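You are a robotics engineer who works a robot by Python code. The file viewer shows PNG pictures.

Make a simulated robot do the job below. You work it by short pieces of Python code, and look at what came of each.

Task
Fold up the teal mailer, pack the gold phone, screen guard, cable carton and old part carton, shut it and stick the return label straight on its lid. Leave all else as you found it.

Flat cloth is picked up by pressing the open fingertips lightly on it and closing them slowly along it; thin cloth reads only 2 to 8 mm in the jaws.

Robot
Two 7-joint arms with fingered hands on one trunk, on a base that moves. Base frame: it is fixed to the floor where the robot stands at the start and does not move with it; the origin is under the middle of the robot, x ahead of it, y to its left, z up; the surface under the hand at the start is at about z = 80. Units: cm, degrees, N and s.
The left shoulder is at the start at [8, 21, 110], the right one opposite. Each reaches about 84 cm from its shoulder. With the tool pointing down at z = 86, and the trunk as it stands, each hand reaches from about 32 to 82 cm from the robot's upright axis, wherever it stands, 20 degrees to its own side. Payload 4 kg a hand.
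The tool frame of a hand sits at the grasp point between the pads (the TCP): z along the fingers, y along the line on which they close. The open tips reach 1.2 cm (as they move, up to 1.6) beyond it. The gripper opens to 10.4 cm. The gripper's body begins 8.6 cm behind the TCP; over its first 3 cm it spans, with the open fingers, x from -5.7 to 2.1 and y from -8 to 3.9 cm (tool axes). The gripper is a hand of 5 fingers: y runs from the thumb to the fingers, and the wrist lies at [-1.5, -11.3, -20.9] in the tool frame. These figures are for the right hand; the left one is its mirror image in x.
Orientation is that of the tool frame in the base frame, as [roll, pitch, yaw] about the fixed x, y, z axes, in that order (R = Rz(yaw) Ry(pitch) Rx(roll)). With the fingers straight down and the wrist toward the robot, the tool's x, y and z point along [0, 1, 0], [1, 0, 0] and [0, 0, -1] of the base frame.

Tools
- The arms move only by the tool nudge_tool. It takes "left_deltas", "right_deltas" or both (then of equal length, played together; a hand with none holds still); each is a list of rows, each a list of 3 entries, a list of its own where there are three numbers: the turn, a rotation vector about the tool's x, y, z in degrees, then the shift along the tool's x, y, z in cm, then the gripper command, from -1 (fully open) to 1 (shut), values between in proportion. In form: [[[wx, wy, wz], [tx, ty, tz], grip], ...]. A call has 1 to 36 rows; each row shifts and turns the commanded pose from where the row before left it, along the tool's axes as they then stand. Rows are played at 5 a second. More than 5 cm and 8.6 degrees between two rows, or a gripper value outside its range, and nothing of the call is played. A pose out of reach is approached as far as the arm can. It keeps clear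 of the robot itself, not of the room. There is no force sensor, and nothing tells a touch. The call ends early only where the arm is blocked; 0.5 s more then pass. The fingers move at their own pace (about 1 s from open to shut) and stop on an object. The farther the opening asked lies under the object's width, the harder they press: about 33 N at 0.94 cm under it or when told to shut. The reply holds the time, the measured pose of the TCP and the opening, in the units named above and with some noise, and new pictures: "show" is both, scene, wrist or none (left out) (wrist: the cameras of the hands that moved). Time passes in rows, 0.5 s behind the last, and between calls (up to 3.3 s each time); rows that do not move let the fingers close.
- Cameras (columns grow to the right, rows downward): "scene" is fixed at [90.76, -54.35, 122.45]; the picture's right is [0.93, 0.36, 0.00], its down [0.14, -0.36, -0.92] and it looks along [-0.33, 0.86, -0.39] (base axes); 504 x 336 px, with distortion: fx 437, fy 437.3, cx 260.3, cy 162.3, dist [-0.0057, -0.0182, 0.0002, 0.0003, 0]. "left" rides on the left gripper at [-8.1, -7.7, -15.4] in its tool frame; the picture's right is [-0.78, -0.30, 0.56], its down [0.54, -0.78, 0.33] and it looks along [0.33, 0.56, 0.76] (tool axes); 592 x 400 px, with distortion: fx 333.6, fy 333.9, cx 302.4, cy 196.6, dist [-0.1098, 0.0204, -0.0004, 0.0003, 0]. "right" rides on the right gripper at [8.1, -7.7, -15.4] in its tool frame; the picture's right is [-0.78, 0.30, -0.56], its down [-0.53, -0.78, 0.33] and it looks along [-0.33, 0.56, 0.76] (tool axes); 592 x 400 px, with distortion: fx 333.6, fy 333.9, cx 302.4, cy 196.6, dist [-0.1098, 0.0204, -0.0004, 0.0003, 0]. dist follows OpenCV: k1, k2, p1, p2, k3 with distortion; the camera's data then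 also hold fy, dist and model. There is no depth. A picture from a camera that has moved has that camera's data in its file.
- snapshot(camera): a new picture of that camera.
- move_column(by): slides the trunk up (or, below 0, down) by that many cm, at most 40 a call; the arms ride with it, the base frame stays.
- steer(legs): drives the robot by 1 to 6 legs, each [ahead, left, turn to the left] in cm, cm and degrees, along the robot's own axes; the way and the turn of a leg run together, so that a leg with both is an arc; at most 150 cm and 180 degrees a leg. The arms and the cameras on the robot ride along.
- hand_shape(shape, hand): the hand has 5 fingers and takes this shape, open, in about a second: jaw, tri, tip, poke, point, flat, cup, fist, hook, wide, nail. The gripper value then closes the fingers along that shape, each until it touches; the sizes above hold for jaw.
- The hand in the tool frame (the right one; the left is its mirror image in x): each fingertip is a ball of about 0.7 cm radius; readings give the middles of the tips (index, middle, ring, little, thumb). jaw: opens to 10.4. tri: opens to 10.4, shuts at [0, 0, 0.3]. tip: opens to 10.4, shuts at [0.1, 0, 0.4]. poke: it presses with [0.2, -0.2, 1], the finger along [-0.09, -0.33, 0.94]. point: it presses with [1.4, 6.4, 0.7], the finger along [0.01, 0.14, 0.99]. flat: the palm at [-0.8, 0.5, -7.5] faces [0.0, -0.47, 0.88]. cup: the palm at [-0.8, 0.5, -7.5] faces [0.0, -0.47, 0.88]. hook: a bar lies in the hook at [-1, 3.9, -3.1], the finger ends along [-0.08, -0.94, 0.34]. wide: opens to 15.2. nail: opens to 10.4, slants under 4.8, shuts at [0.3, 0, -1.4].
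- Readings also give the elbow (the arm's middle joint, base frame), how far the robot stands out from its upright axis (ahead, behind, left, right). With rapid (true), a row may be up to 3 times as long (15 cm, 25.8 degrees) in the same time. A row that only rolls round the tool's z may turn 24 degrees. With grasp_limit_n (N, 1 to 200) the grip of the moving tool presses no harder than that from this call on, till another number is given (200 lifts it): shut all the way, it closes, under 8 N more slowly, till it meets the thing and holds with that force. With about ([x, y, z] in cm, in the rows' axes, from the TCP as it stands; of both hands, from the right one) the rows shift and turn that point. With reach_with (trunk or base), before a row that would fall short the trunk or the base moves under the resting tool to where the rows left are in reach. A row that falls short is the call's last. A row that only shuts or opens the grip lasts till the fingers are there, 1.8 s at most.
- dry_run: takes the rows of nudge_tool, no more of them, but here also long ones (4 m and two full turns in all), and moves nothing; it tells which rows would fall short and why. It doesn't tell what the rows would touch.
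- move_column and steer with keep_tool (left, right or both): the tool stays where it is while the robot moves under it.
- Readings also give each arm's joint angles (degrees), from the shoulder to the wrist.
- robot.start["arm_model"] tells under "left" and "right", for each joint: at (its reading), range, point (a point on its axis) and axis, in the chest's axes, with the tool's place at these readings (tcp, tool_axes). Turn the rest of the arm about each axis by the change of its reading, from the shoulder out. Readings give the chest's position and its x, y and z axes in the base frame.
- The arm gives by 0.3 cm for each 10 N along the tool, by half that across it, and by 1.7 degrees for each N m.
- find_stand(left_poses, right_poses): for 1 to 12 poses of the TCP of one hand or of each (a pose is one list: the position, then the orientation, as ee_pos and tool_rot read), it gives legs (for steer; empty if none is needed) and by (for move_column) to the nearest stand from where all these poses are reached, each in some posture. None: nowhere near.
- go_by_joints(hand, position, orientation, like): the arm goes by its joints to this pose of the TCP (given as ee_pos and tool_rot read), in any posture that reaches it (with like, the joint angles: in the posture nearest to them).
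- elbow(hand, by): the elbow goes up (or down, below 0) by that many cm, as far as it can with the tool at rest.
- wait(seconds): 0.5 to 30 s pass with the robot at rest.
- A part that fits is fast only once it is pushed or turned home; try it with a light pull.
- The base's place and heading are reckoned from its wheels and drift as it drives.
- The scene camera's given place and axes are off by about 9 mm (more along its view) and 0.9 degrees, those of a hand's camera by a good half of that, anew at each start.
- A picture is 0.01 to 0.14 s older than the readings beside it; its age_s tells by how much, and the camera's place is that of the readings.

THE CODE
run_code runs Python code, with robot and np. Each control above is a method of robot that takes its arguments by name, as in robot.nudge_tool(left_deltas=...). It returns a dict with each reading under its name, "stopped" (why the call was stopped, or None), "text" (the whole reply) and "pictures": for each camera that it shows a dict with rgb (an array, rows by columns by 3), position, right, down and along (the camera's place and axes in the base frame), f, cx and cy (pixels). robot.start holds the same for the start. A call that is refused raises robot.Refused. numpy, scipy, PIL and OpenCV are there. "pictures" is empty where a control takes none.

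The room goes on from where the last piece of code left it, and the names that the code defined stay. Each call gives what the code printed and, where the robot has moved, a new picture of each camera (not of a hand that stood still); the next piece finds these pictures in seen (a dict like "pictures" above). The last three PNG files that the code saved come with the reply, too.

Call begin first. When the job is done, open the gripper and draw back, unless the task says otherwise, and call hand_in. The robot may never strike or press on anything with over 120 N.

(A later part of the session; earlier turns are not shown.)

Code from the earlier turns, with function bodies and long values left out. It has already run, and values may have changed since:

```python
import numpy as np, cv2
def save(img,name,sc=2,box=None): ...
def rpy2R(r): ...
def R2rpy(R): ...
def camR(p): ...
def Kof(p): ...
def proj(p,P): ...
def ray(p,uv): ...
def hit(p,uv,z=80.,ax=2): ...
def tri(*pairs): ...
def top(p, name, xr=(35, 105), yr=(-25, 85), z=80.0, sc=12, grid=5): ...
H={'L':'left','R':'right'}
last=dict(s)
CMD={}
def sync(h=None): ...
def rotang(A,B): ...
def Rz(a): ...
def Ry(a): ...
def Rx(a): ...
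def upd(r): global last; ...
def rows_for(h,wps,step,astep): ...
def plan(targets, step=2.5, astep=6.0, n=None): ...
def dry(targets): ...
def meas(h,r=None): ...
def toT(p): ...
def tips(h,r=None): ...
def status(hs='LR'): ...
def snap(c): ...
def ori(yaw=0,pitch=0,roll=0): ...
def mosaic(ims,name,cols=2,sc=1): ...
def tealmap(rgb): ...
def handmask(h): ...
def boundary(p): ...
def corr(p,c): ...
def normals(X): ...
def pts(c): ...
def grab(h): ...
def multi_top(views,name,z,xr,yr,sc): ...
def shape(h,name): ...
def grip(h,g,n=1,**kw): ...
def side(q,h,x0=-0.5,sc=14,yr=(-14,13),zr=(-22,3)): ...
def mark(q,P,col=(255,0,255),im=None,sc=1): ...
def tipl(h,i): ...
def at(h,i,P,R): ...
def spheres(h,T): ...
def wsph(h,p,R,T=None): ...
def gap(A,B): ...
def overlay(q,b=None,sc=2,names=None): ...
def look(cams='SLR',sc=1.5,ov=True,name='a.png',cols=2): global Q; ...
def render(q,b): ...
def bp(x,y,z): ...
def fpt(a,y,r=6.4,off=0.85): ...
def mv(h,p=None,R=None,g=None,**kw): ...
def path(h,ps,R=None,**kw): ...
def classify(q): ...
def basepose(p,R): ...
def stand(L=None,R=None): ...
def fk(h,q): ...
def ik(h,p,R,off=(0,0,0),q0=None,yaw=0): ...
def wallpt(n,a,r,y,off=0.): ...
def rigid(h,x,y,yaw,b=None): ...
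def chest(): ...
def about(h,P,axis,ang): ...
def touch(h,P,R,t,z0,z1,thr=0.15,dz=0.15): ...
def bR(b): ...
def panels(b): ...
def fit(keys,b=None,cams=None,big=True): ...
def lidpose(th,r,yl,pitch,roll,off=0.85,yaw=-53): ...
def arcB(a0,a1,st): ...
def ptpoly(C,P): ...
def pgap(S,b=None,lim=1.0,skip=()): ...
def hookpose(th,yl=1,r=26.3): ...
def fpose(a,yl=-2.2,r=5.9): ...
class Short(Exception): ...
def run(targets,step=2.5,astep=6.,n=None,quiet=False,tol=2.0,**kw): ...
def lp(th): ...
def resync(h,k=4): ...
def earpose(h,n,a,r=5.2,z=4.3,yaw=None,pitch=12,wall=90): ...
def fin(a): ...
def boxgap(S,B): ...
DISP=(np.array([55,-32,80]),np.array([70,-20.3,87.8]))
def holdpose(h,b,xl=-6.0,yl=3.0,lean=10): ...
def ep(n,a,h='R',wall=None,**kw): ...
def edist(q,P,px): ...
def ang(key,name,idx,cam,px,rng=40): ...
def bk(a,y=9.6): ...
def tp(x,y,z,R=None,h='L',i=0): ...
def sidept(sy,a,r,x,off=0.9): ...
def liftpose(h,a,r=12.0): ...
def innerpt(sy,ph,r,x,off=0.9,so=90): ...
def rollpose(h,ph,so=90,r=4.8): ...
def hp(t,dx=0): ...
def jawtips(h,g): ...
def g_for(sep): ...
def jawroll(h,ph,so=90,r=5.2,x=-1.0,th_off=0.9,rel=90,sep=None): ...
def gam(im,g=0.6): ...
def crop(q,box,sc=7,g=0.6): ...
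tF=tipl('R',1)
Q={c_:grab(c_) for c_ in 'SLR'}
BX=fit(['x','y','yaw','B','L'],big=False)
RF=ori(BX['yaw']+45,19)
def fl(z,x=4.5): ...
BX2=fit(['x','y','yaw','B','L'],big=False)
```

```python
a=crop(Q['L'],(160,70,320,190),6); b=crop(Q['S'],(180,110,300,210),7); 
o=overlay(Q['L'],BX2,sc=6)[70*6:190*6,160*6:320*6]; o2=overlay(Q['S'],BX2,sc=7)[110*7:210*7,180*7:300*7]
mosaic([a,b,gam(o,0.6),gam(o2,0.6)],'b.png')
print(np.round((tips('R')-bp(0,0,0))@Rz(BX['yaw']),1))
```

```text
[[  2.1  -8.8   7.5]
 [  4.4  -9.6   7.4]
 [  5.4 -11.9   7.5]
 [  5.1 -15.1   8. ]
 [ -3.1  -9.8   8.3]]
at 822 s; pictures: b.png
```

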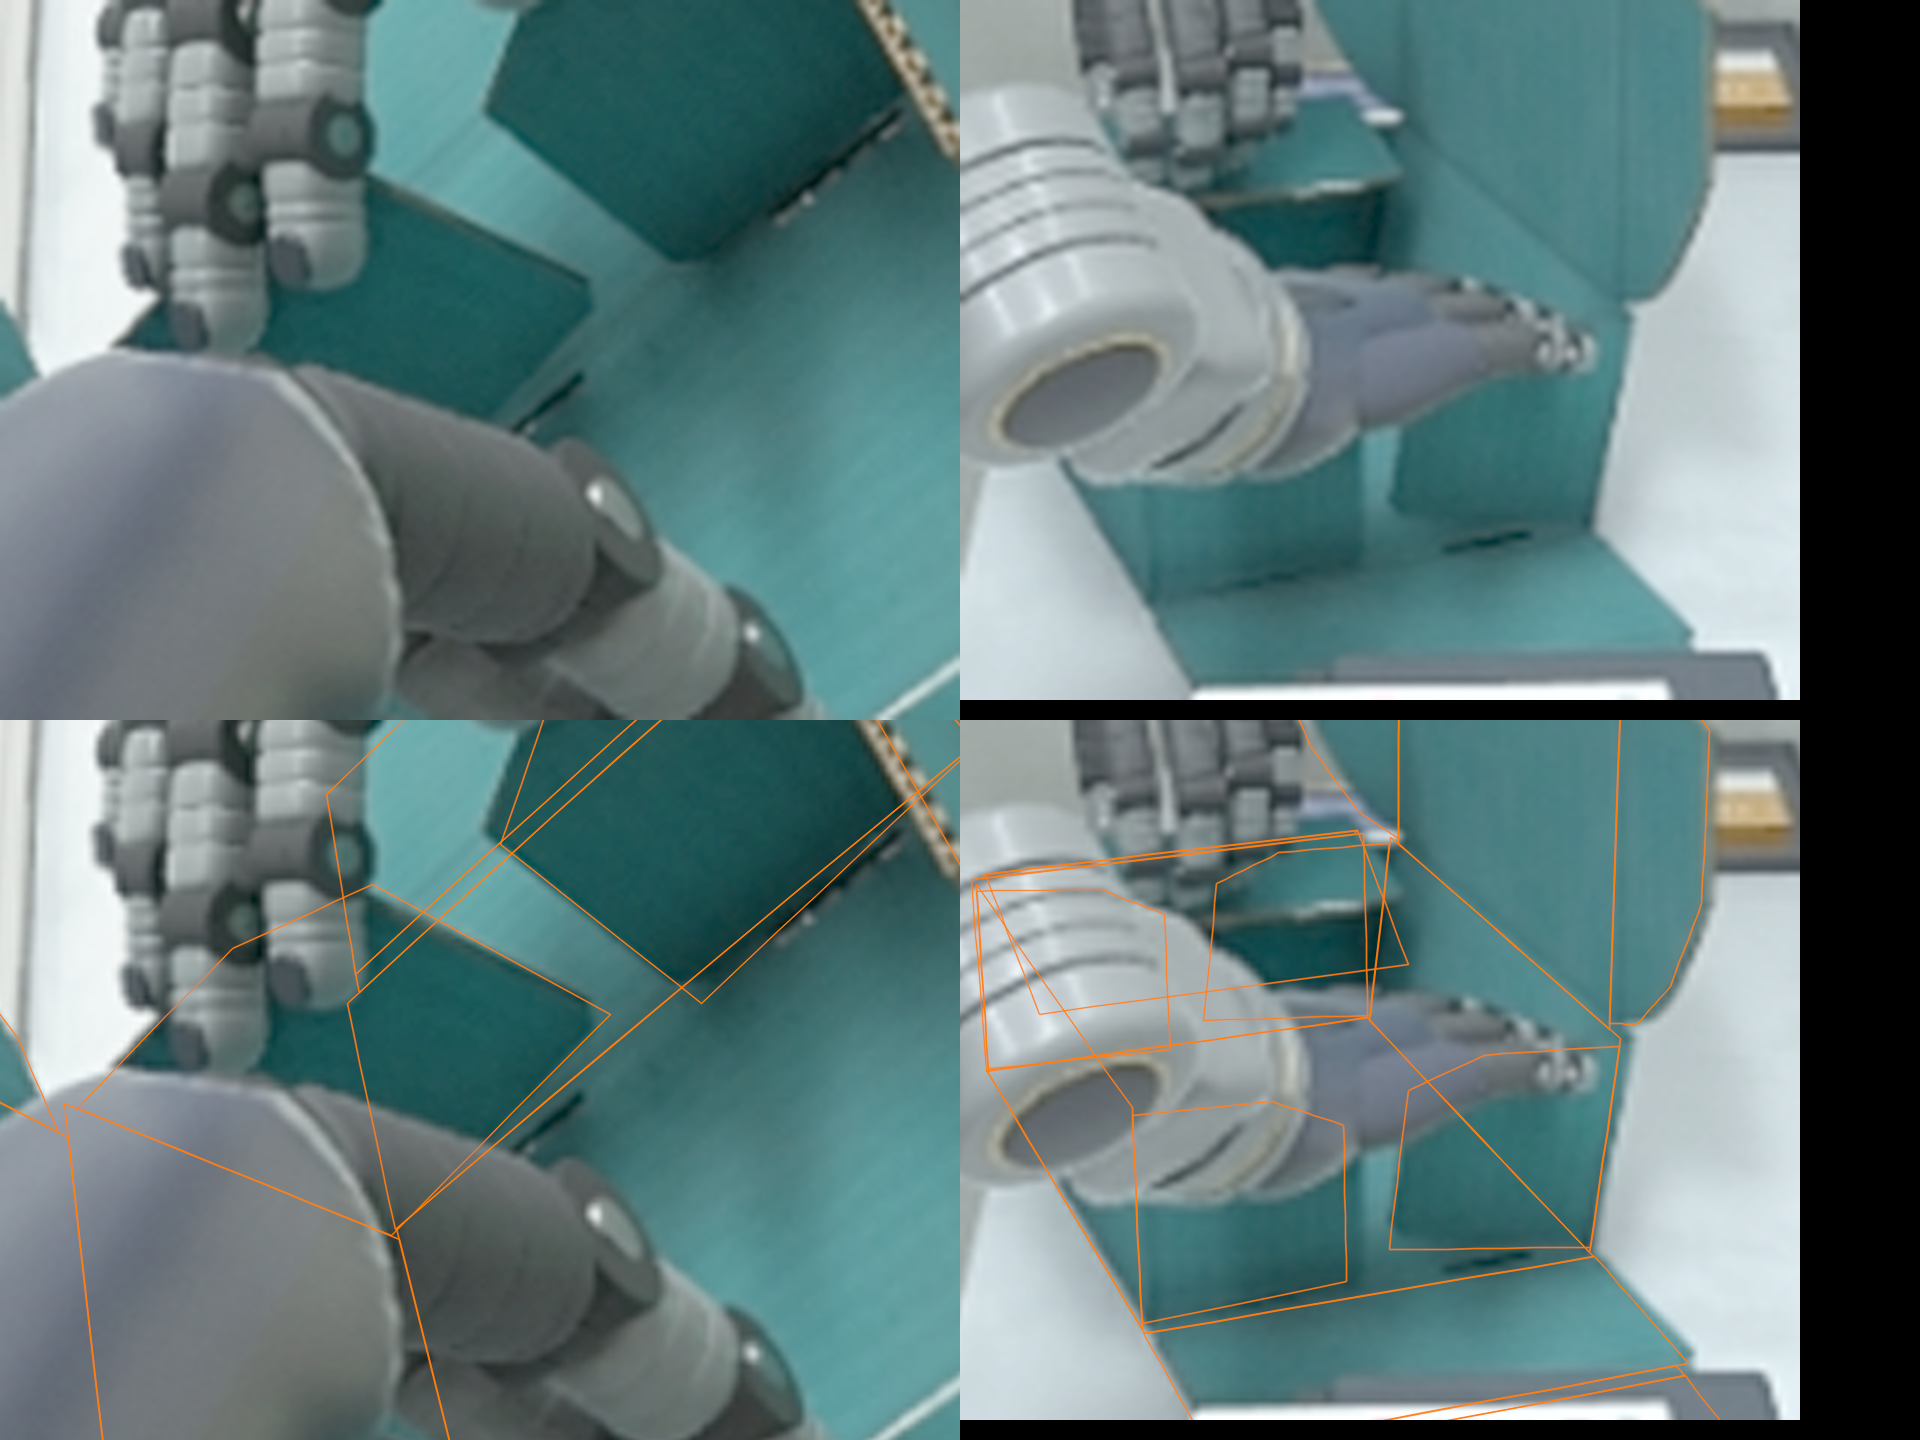

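View /workdir/runs/start0/b.png

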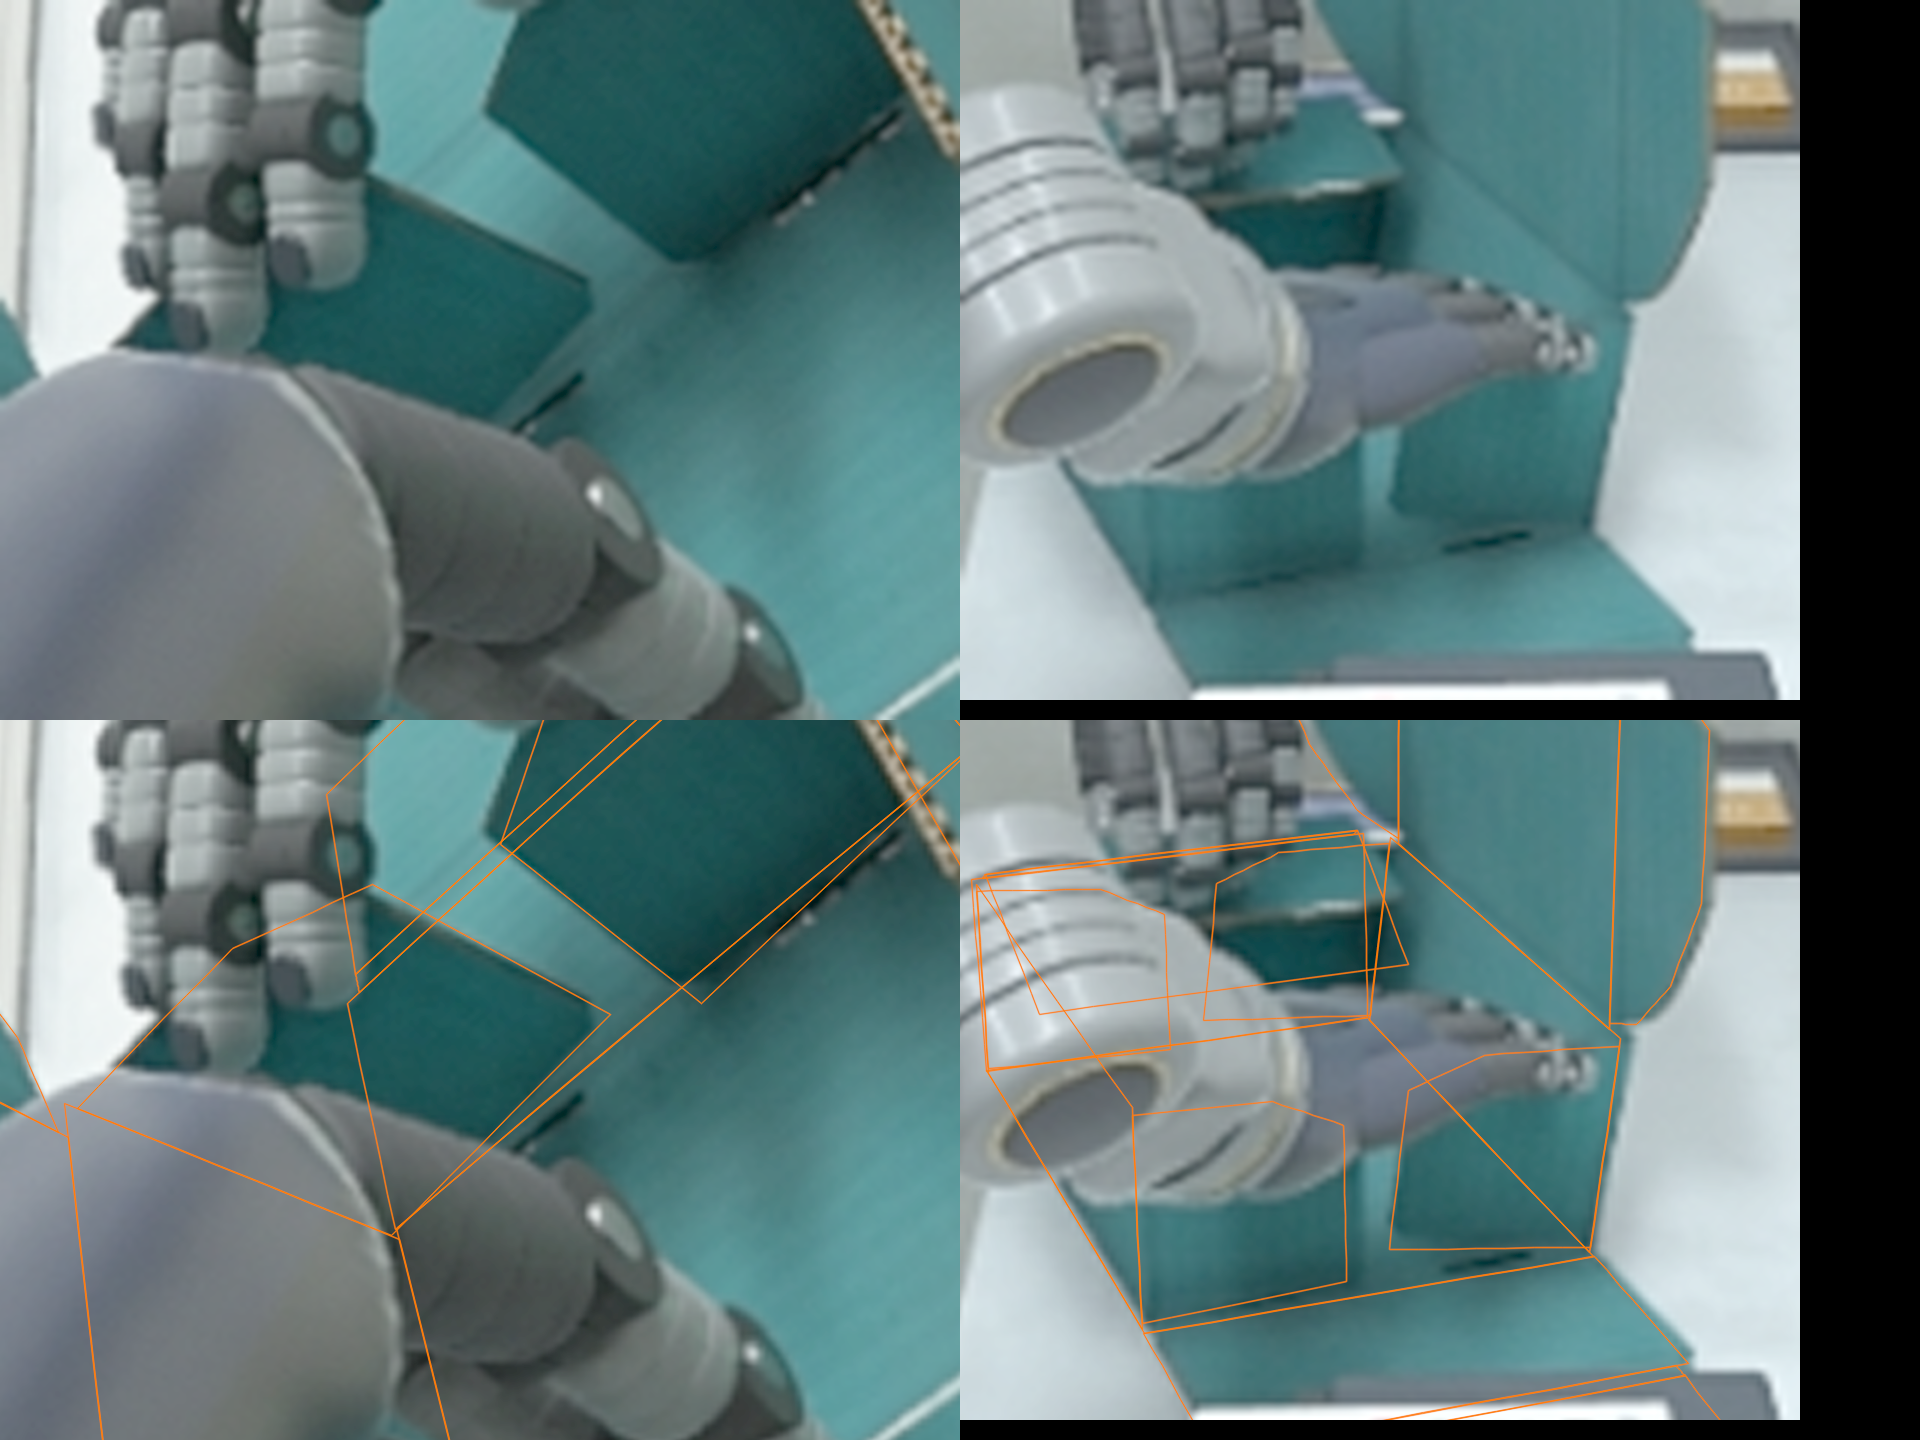

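```python
for z in (6.8,6.4):
    mv('R',*fl(z,4.6),step=0.3)
    print(np.round((tips('R')-bp(0,0,0))@Rz(BX['yaw']),1)[:3].tolist())
    look('SLR',1.5,ov=False)
    BX2=fit(['x','y','yaw','B','L'],big=True)
a=crop(Q['L'],(160,70,320,190),6); b=crop(Q['S'],(180,110,300,210),7); 
mosaic([a,b],'b.png')
```

```text
R pos [58.61 -5.46 81.9 ] err [-0.07 -0.03  0.19] aerr 0.8 open 9.58 j [36, 52, -66, 75, 84, -53, -47] elb [ 24. -36.  93.]
[[2.1, -8.8, 7.3], [4.5, -9.6, 7.3], [5.4, -11.9, 7.4]]
fit 6115 {'x': 56.6, 'y': 10.0, 'yaw': 18.0, 'B': 82.2, 'L': 7.9}
R pos [58.6  -5.41 81.56] err [-0.08  0.02  0.25] aerr 1.3 open 9.58 j [36, 51, -66, 75, 84, -53, -48] elb [ 24. -37.  92.]
[[2.0, -8.8, 7.1], [4.4, -9.6, 6.9], [5.3, -11.8, 7.0]]
fit 5998 {'x': 57.0, 'y': 10.1, 'yaw': 19.9, 'B': 88.7, 'L': 6.3}
at 824 s; pictures: scene, right, a.png, b.png
```

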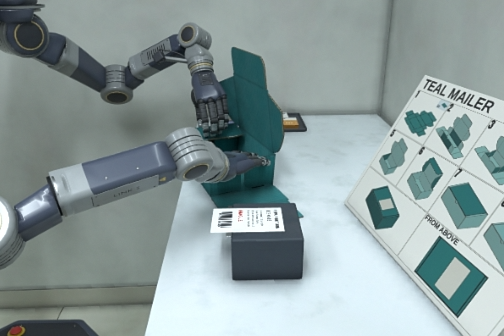

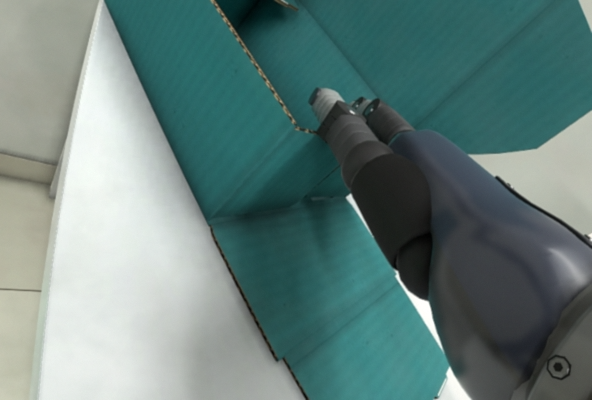

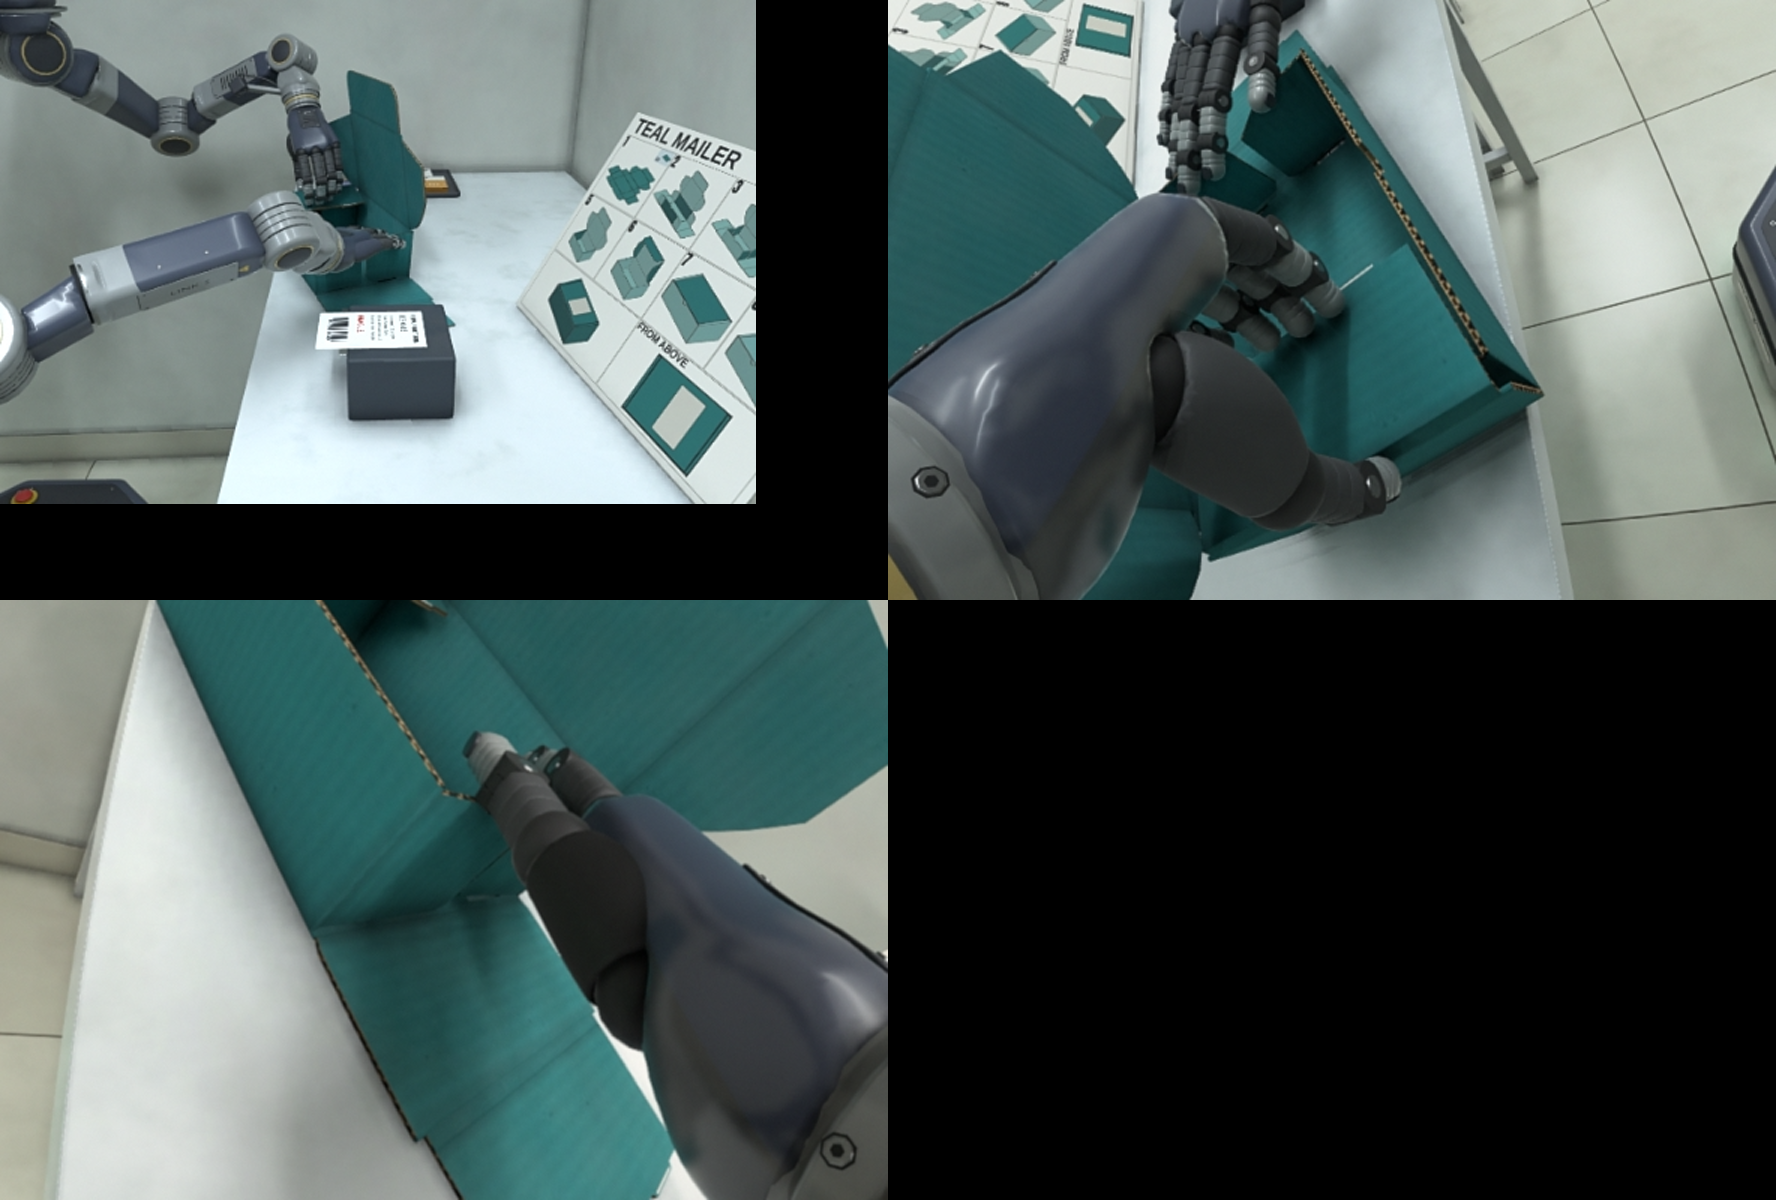

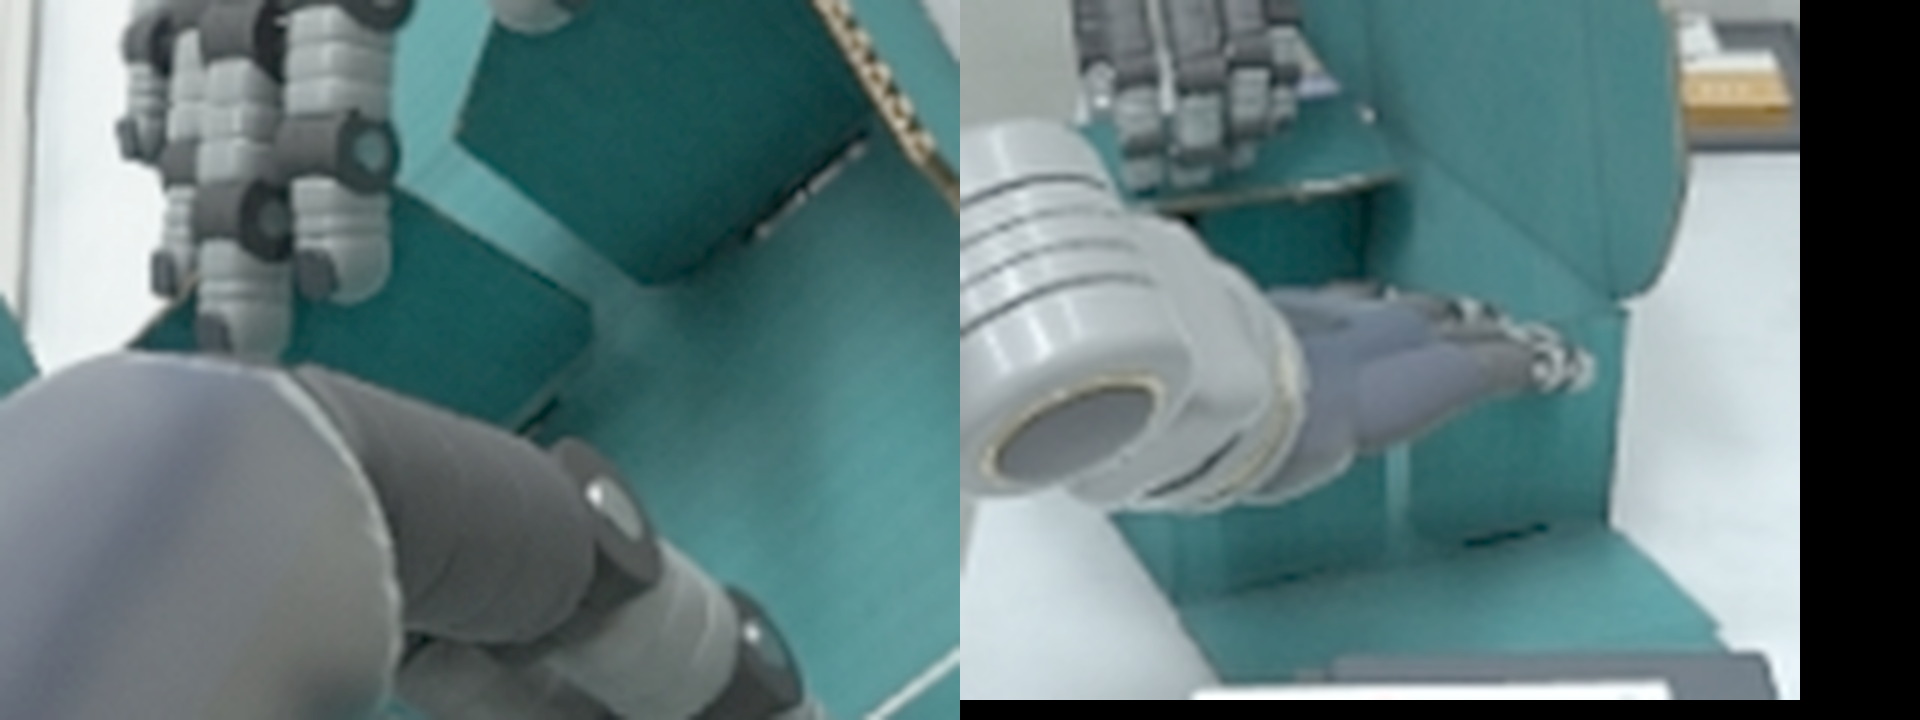

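```python
mv('R',CMD['R'][0]-[0,0,0.2],step=0.2)
look('SLR',1.5,ov=False)
BX.update(fit(['x','y','yaw','B','L'],b=BX2,big=False))
def rollsteps(h,phs,lim=0.4,**kw):
    for ph in phs:
        p,R,g=jawroll(h,ph,**kw)
        mv(h,p,R,g,step=0.8,quiet=True)
        e=meas(h)[0]-CMD[h][0]
        print(ph,'err',np.round(e@Rz(BX['yaw']),2),'aerr %.1f'%rotang(meas(h)[1],CMD[h][1]),'g %.2f'%g,'open',last[H[h]+'_opening'],'want %.1f'%(5.2*(1-g)))
        if e[2]>lim: print('jam'); return ph
rollsteps('L',[100,106,112,118,124],x=-2.2)
look('SLR',1.5,ov=False)
```

```text
R pos [58.72 -5.46 81.45] err [ 0.04 -0.03  0.34] aerr 1.4 open 9.58 j [36, 51, -66, 75, 84, -53, -49] elb [ 24. -36.  93.]
fit 5673 {'x': 56.9, 'y': 10.2, 'yaw': 20.0, 'B': 88.6, 'L': 6.8}
100 err [-0.03 -0.24 -0.  ] aerr 0.6 g -0.15 open 6.27 want 6.0
106 err [-0.03 -0.19 -0.13] aerr 0.5 g -0.10 open 4.38 want 5.7
112 err [-0.13 -0.3  -0.08] aerr 0.6 g -0.04 open 5.42 want 5.4
118 err [-0.09 -0.01 -0.07] aerr 0.6 g 0.03 open 4.49 want 5.1
124 err [-0.1  -0.25 -0.05] aerr 0.5 g 0.08 open 4.62 want 4.8
at 829 s; pictures: scene, left, a.png
```

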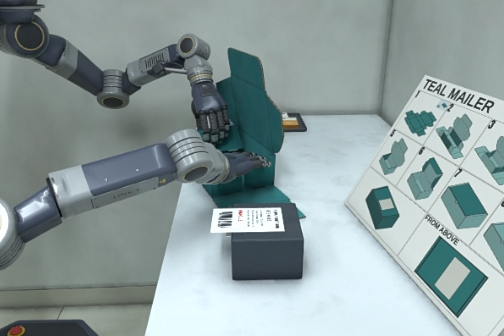

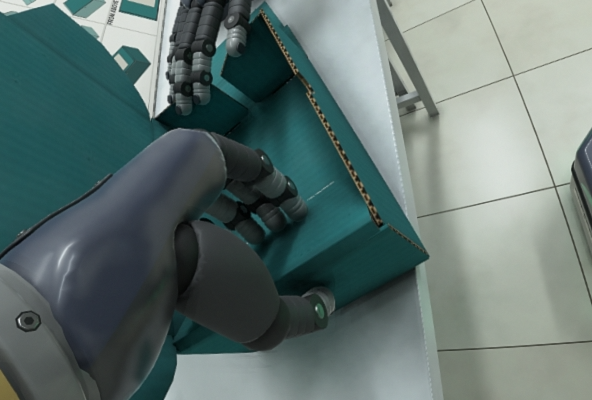

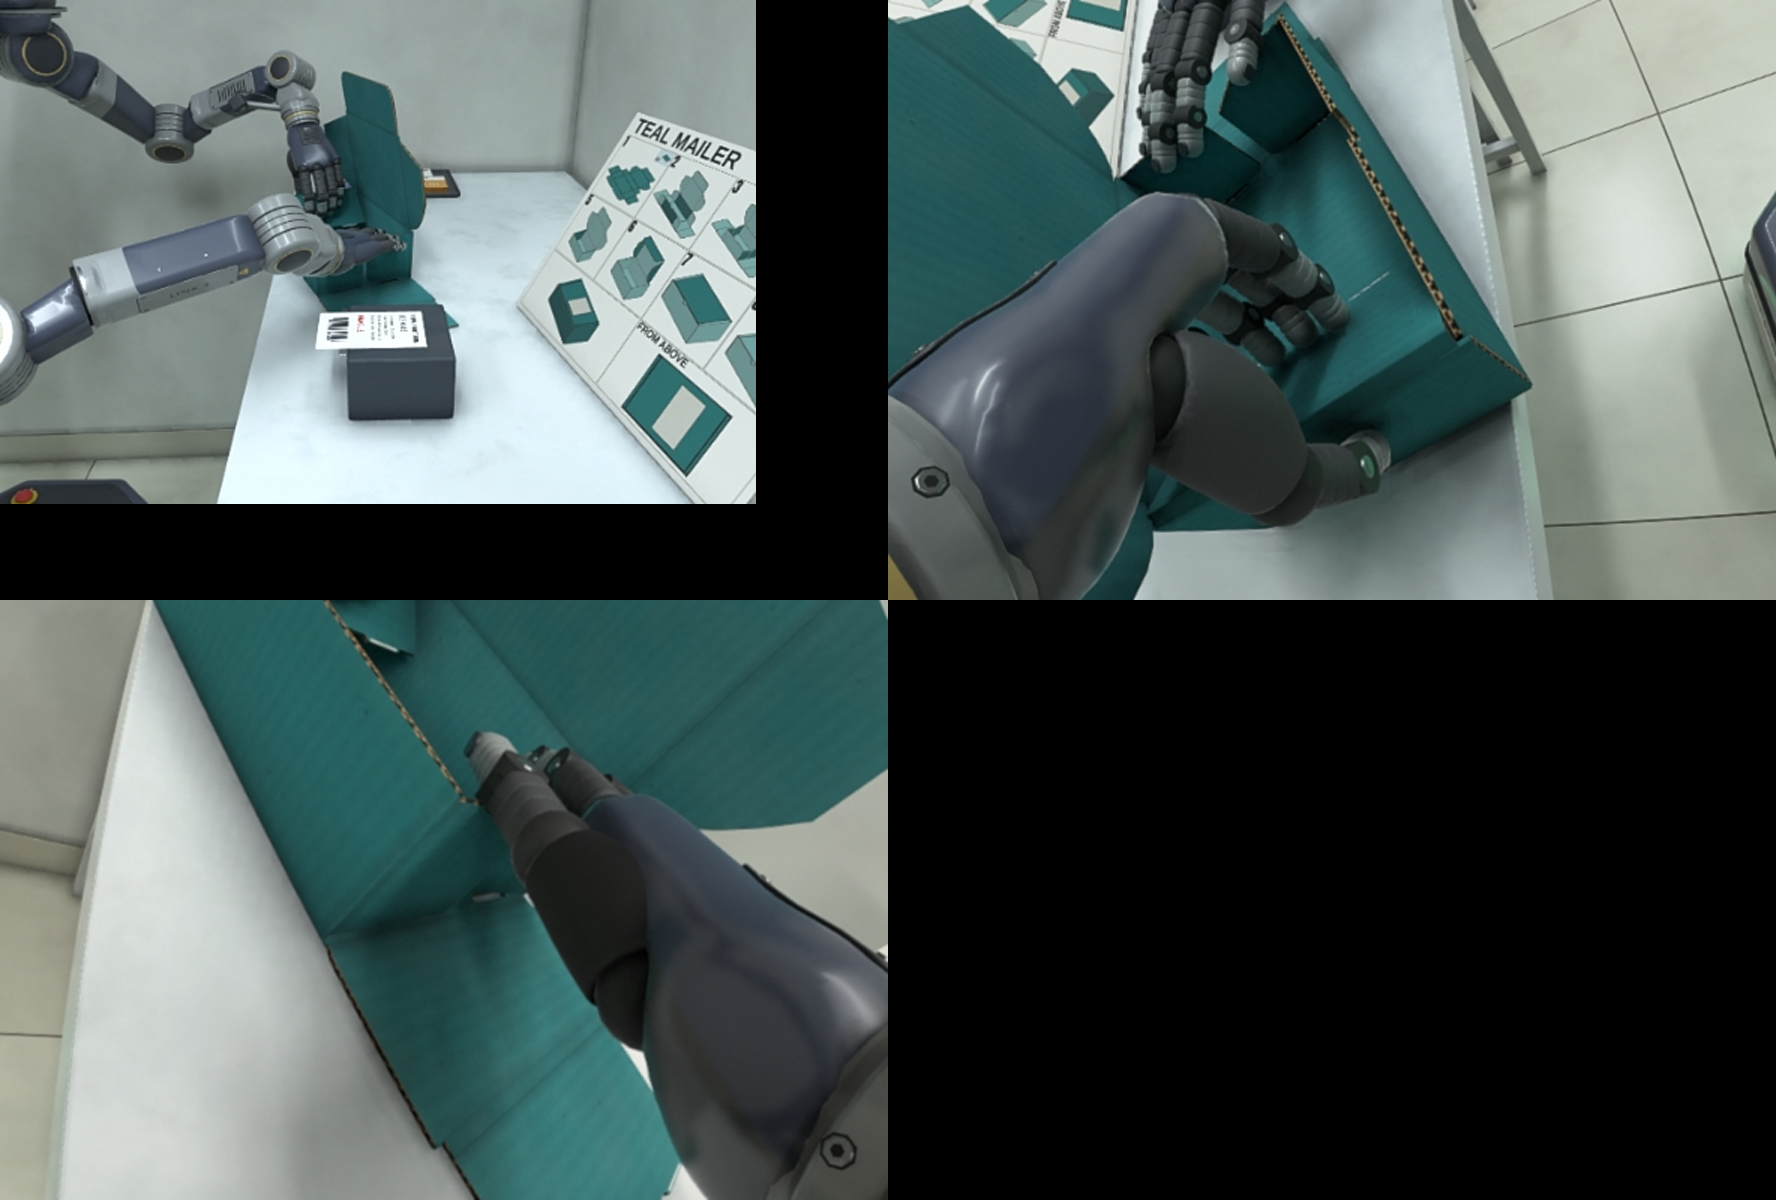

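```python
rollsteps('L',[132,140,148,156,164],x=-2.2)
look('SLR',1.5,ov=False)
```

```text
132 err [-0.05 -0.27 -0.12] aerr 0.5 g 0.14 open 4.33 want 4.5
140 err [ 0.01 -0.26 -0.08] aerr 0.5 g 0.22 open 4.09 want 4.1
148 err [-0.12 -0.19 -0.1 ] aerr 0.4 g 0.32 open 3.62 want 3.6
156 err [-0.17 -0.16 -0.09] aerr 0.5 g 0.42 open 3.1 want 3.0
164 err [-0.02  0.   -0.1 ] aerr 0.5 g 0.54 open 2.49 want 2.4
at 833 s; pictures: scene, left, a.png
```

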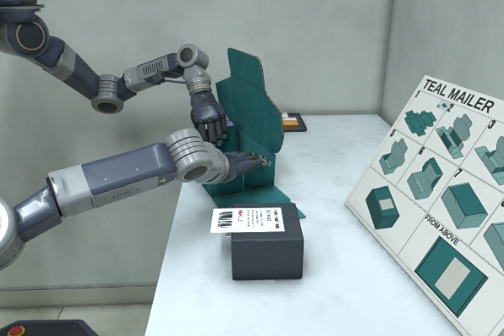

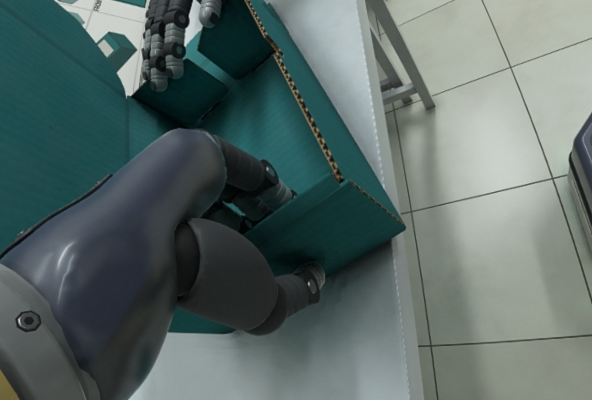

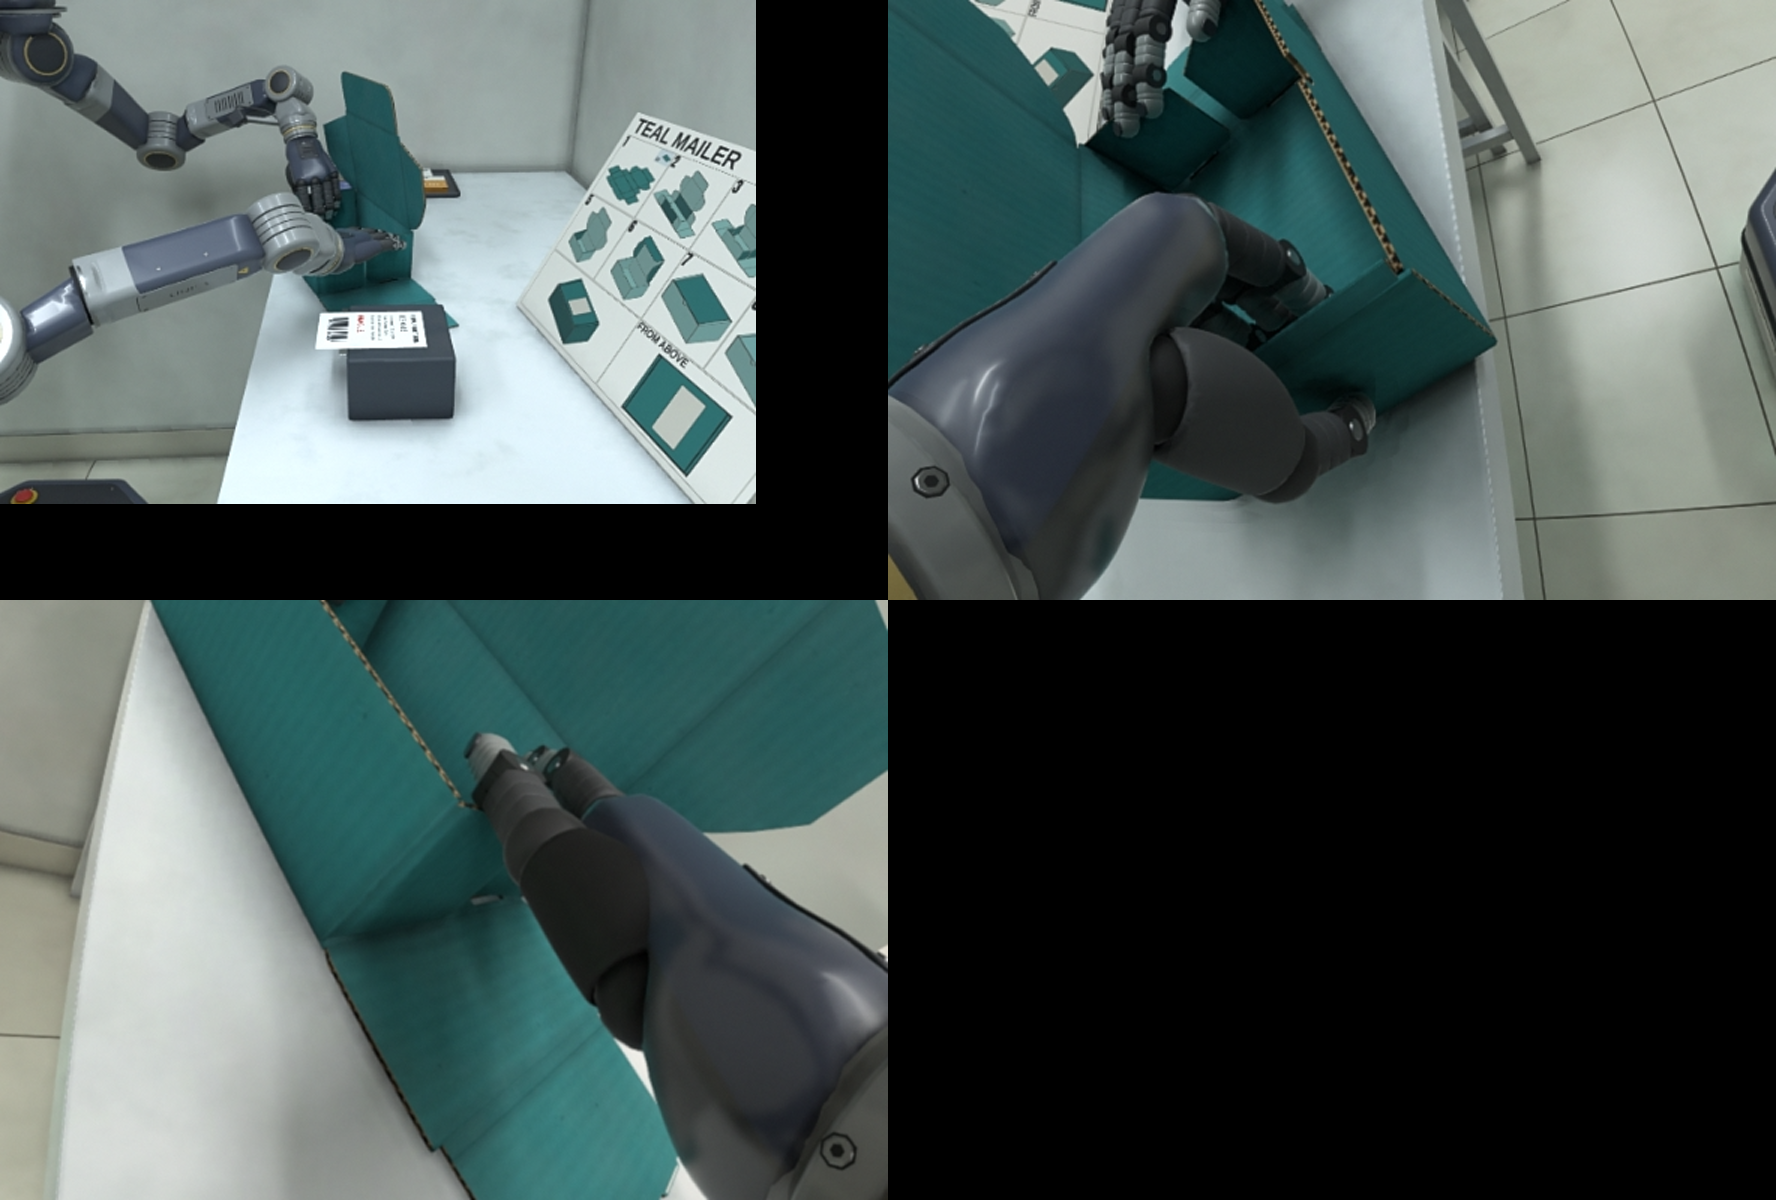

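```python
rollsteps('L',[171,177,181],x=-2.2)
grip('L',0.9); status('L')
grip('L',1.0); status('L')
look('SLR',1.5,ov=False)
```

```text
171 err [-0.13  0.    0.02] aerr 0.5 g 0.66 open 1.89 want 1.8
177 err [-0.02 -0.28  0.07] aerr 0.5 g 0.76 open 1.56 want 1.3
181 err [-0.03 -0.44  0.19] aerr 0.5 g 0.83 open 1.36 want 0.9
L pos [51.17 19.49 83.04] err [ 0.13 -0.43  0.2 ] aerr 0.6 open 1.12 j [51, 52, -60, 86, 76, -86, -50] elb [20. 40. 93.]
L pos [50.98 19.48 83.14] err [-0.06 -0.44  0.3 ] aerr 0.7 open 0.86 j [51, 52, -60, 86, 76, -86, -50] elb [20. 40. 93.]
at 836 s; pictures: scene, left, a.png
```

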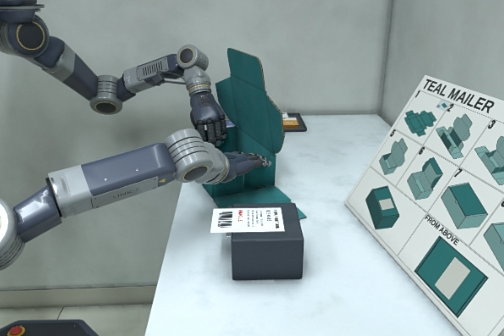

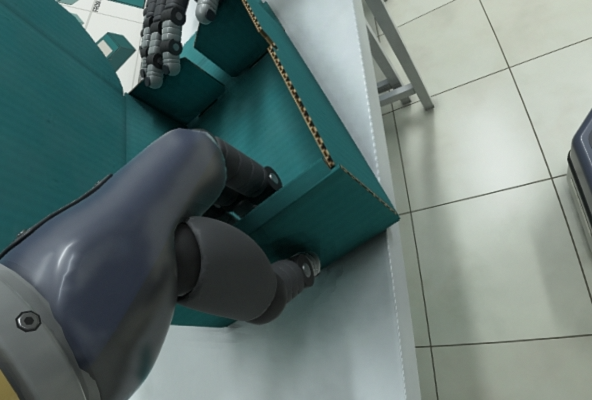

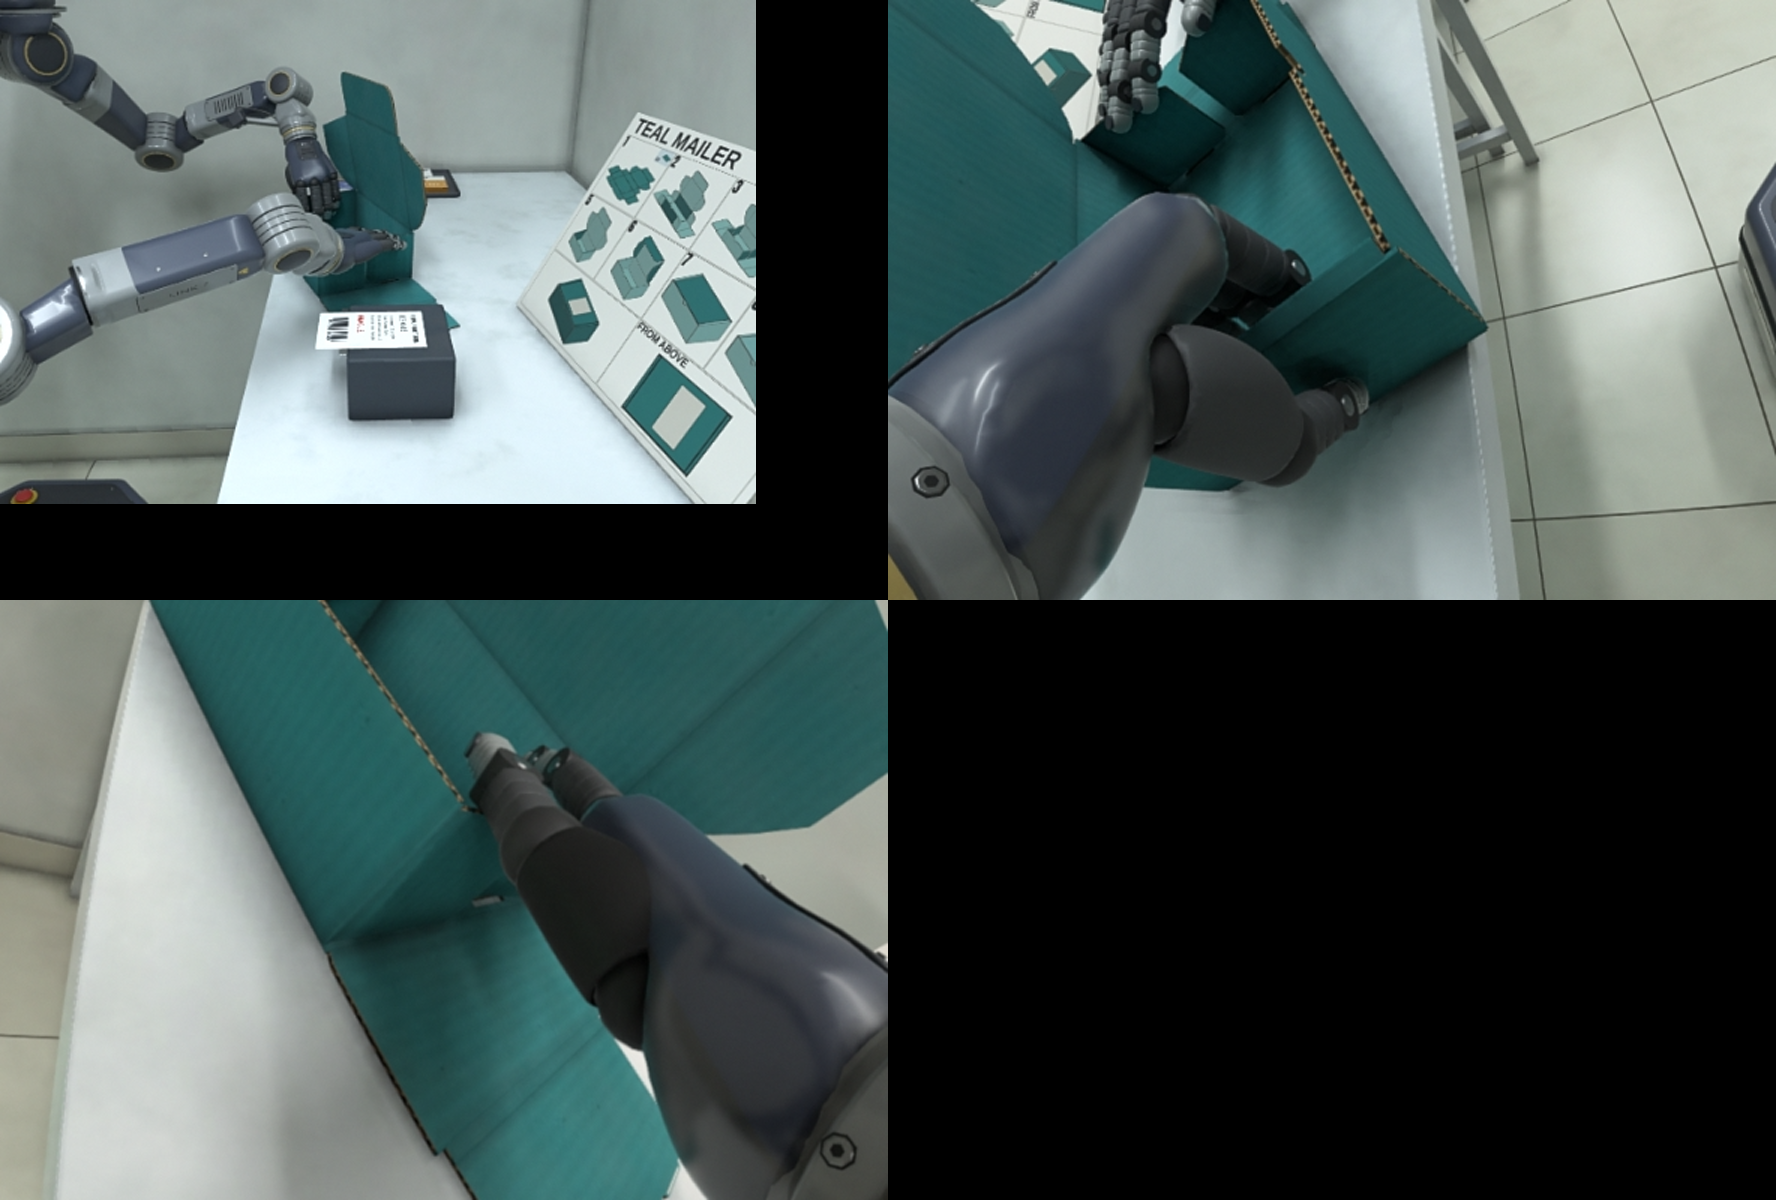

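```python
grip('L',0.3)
look('SL',1.5,ov=False)
mv('R',CMD['R'][0]+[0,0,3],step=1.0)
mv('R',CMD['R'][0]+np.array([0,-3,9]),step=2.0)
look('SLR',1.5,ov=False,name='b.png')
```

```text
R pos [58.55 -5.54 84.12] err [-0.14 -0.1   0.01] aerr 0.4 open 9.58 j [36, 54, -65, 77, 83, -55, -43] elb [ 25. -37.  93.]
R pos [58.51 -8.59 93.15] err [-0.18 -0.15  0.04] aerr 0.4 open 9.58 j [39, 63, -60, 81, 88, -64, -37] elb [ 26. -39.  98.]
at 841 s; pictures: scene, right, left, a.png, b.png
```

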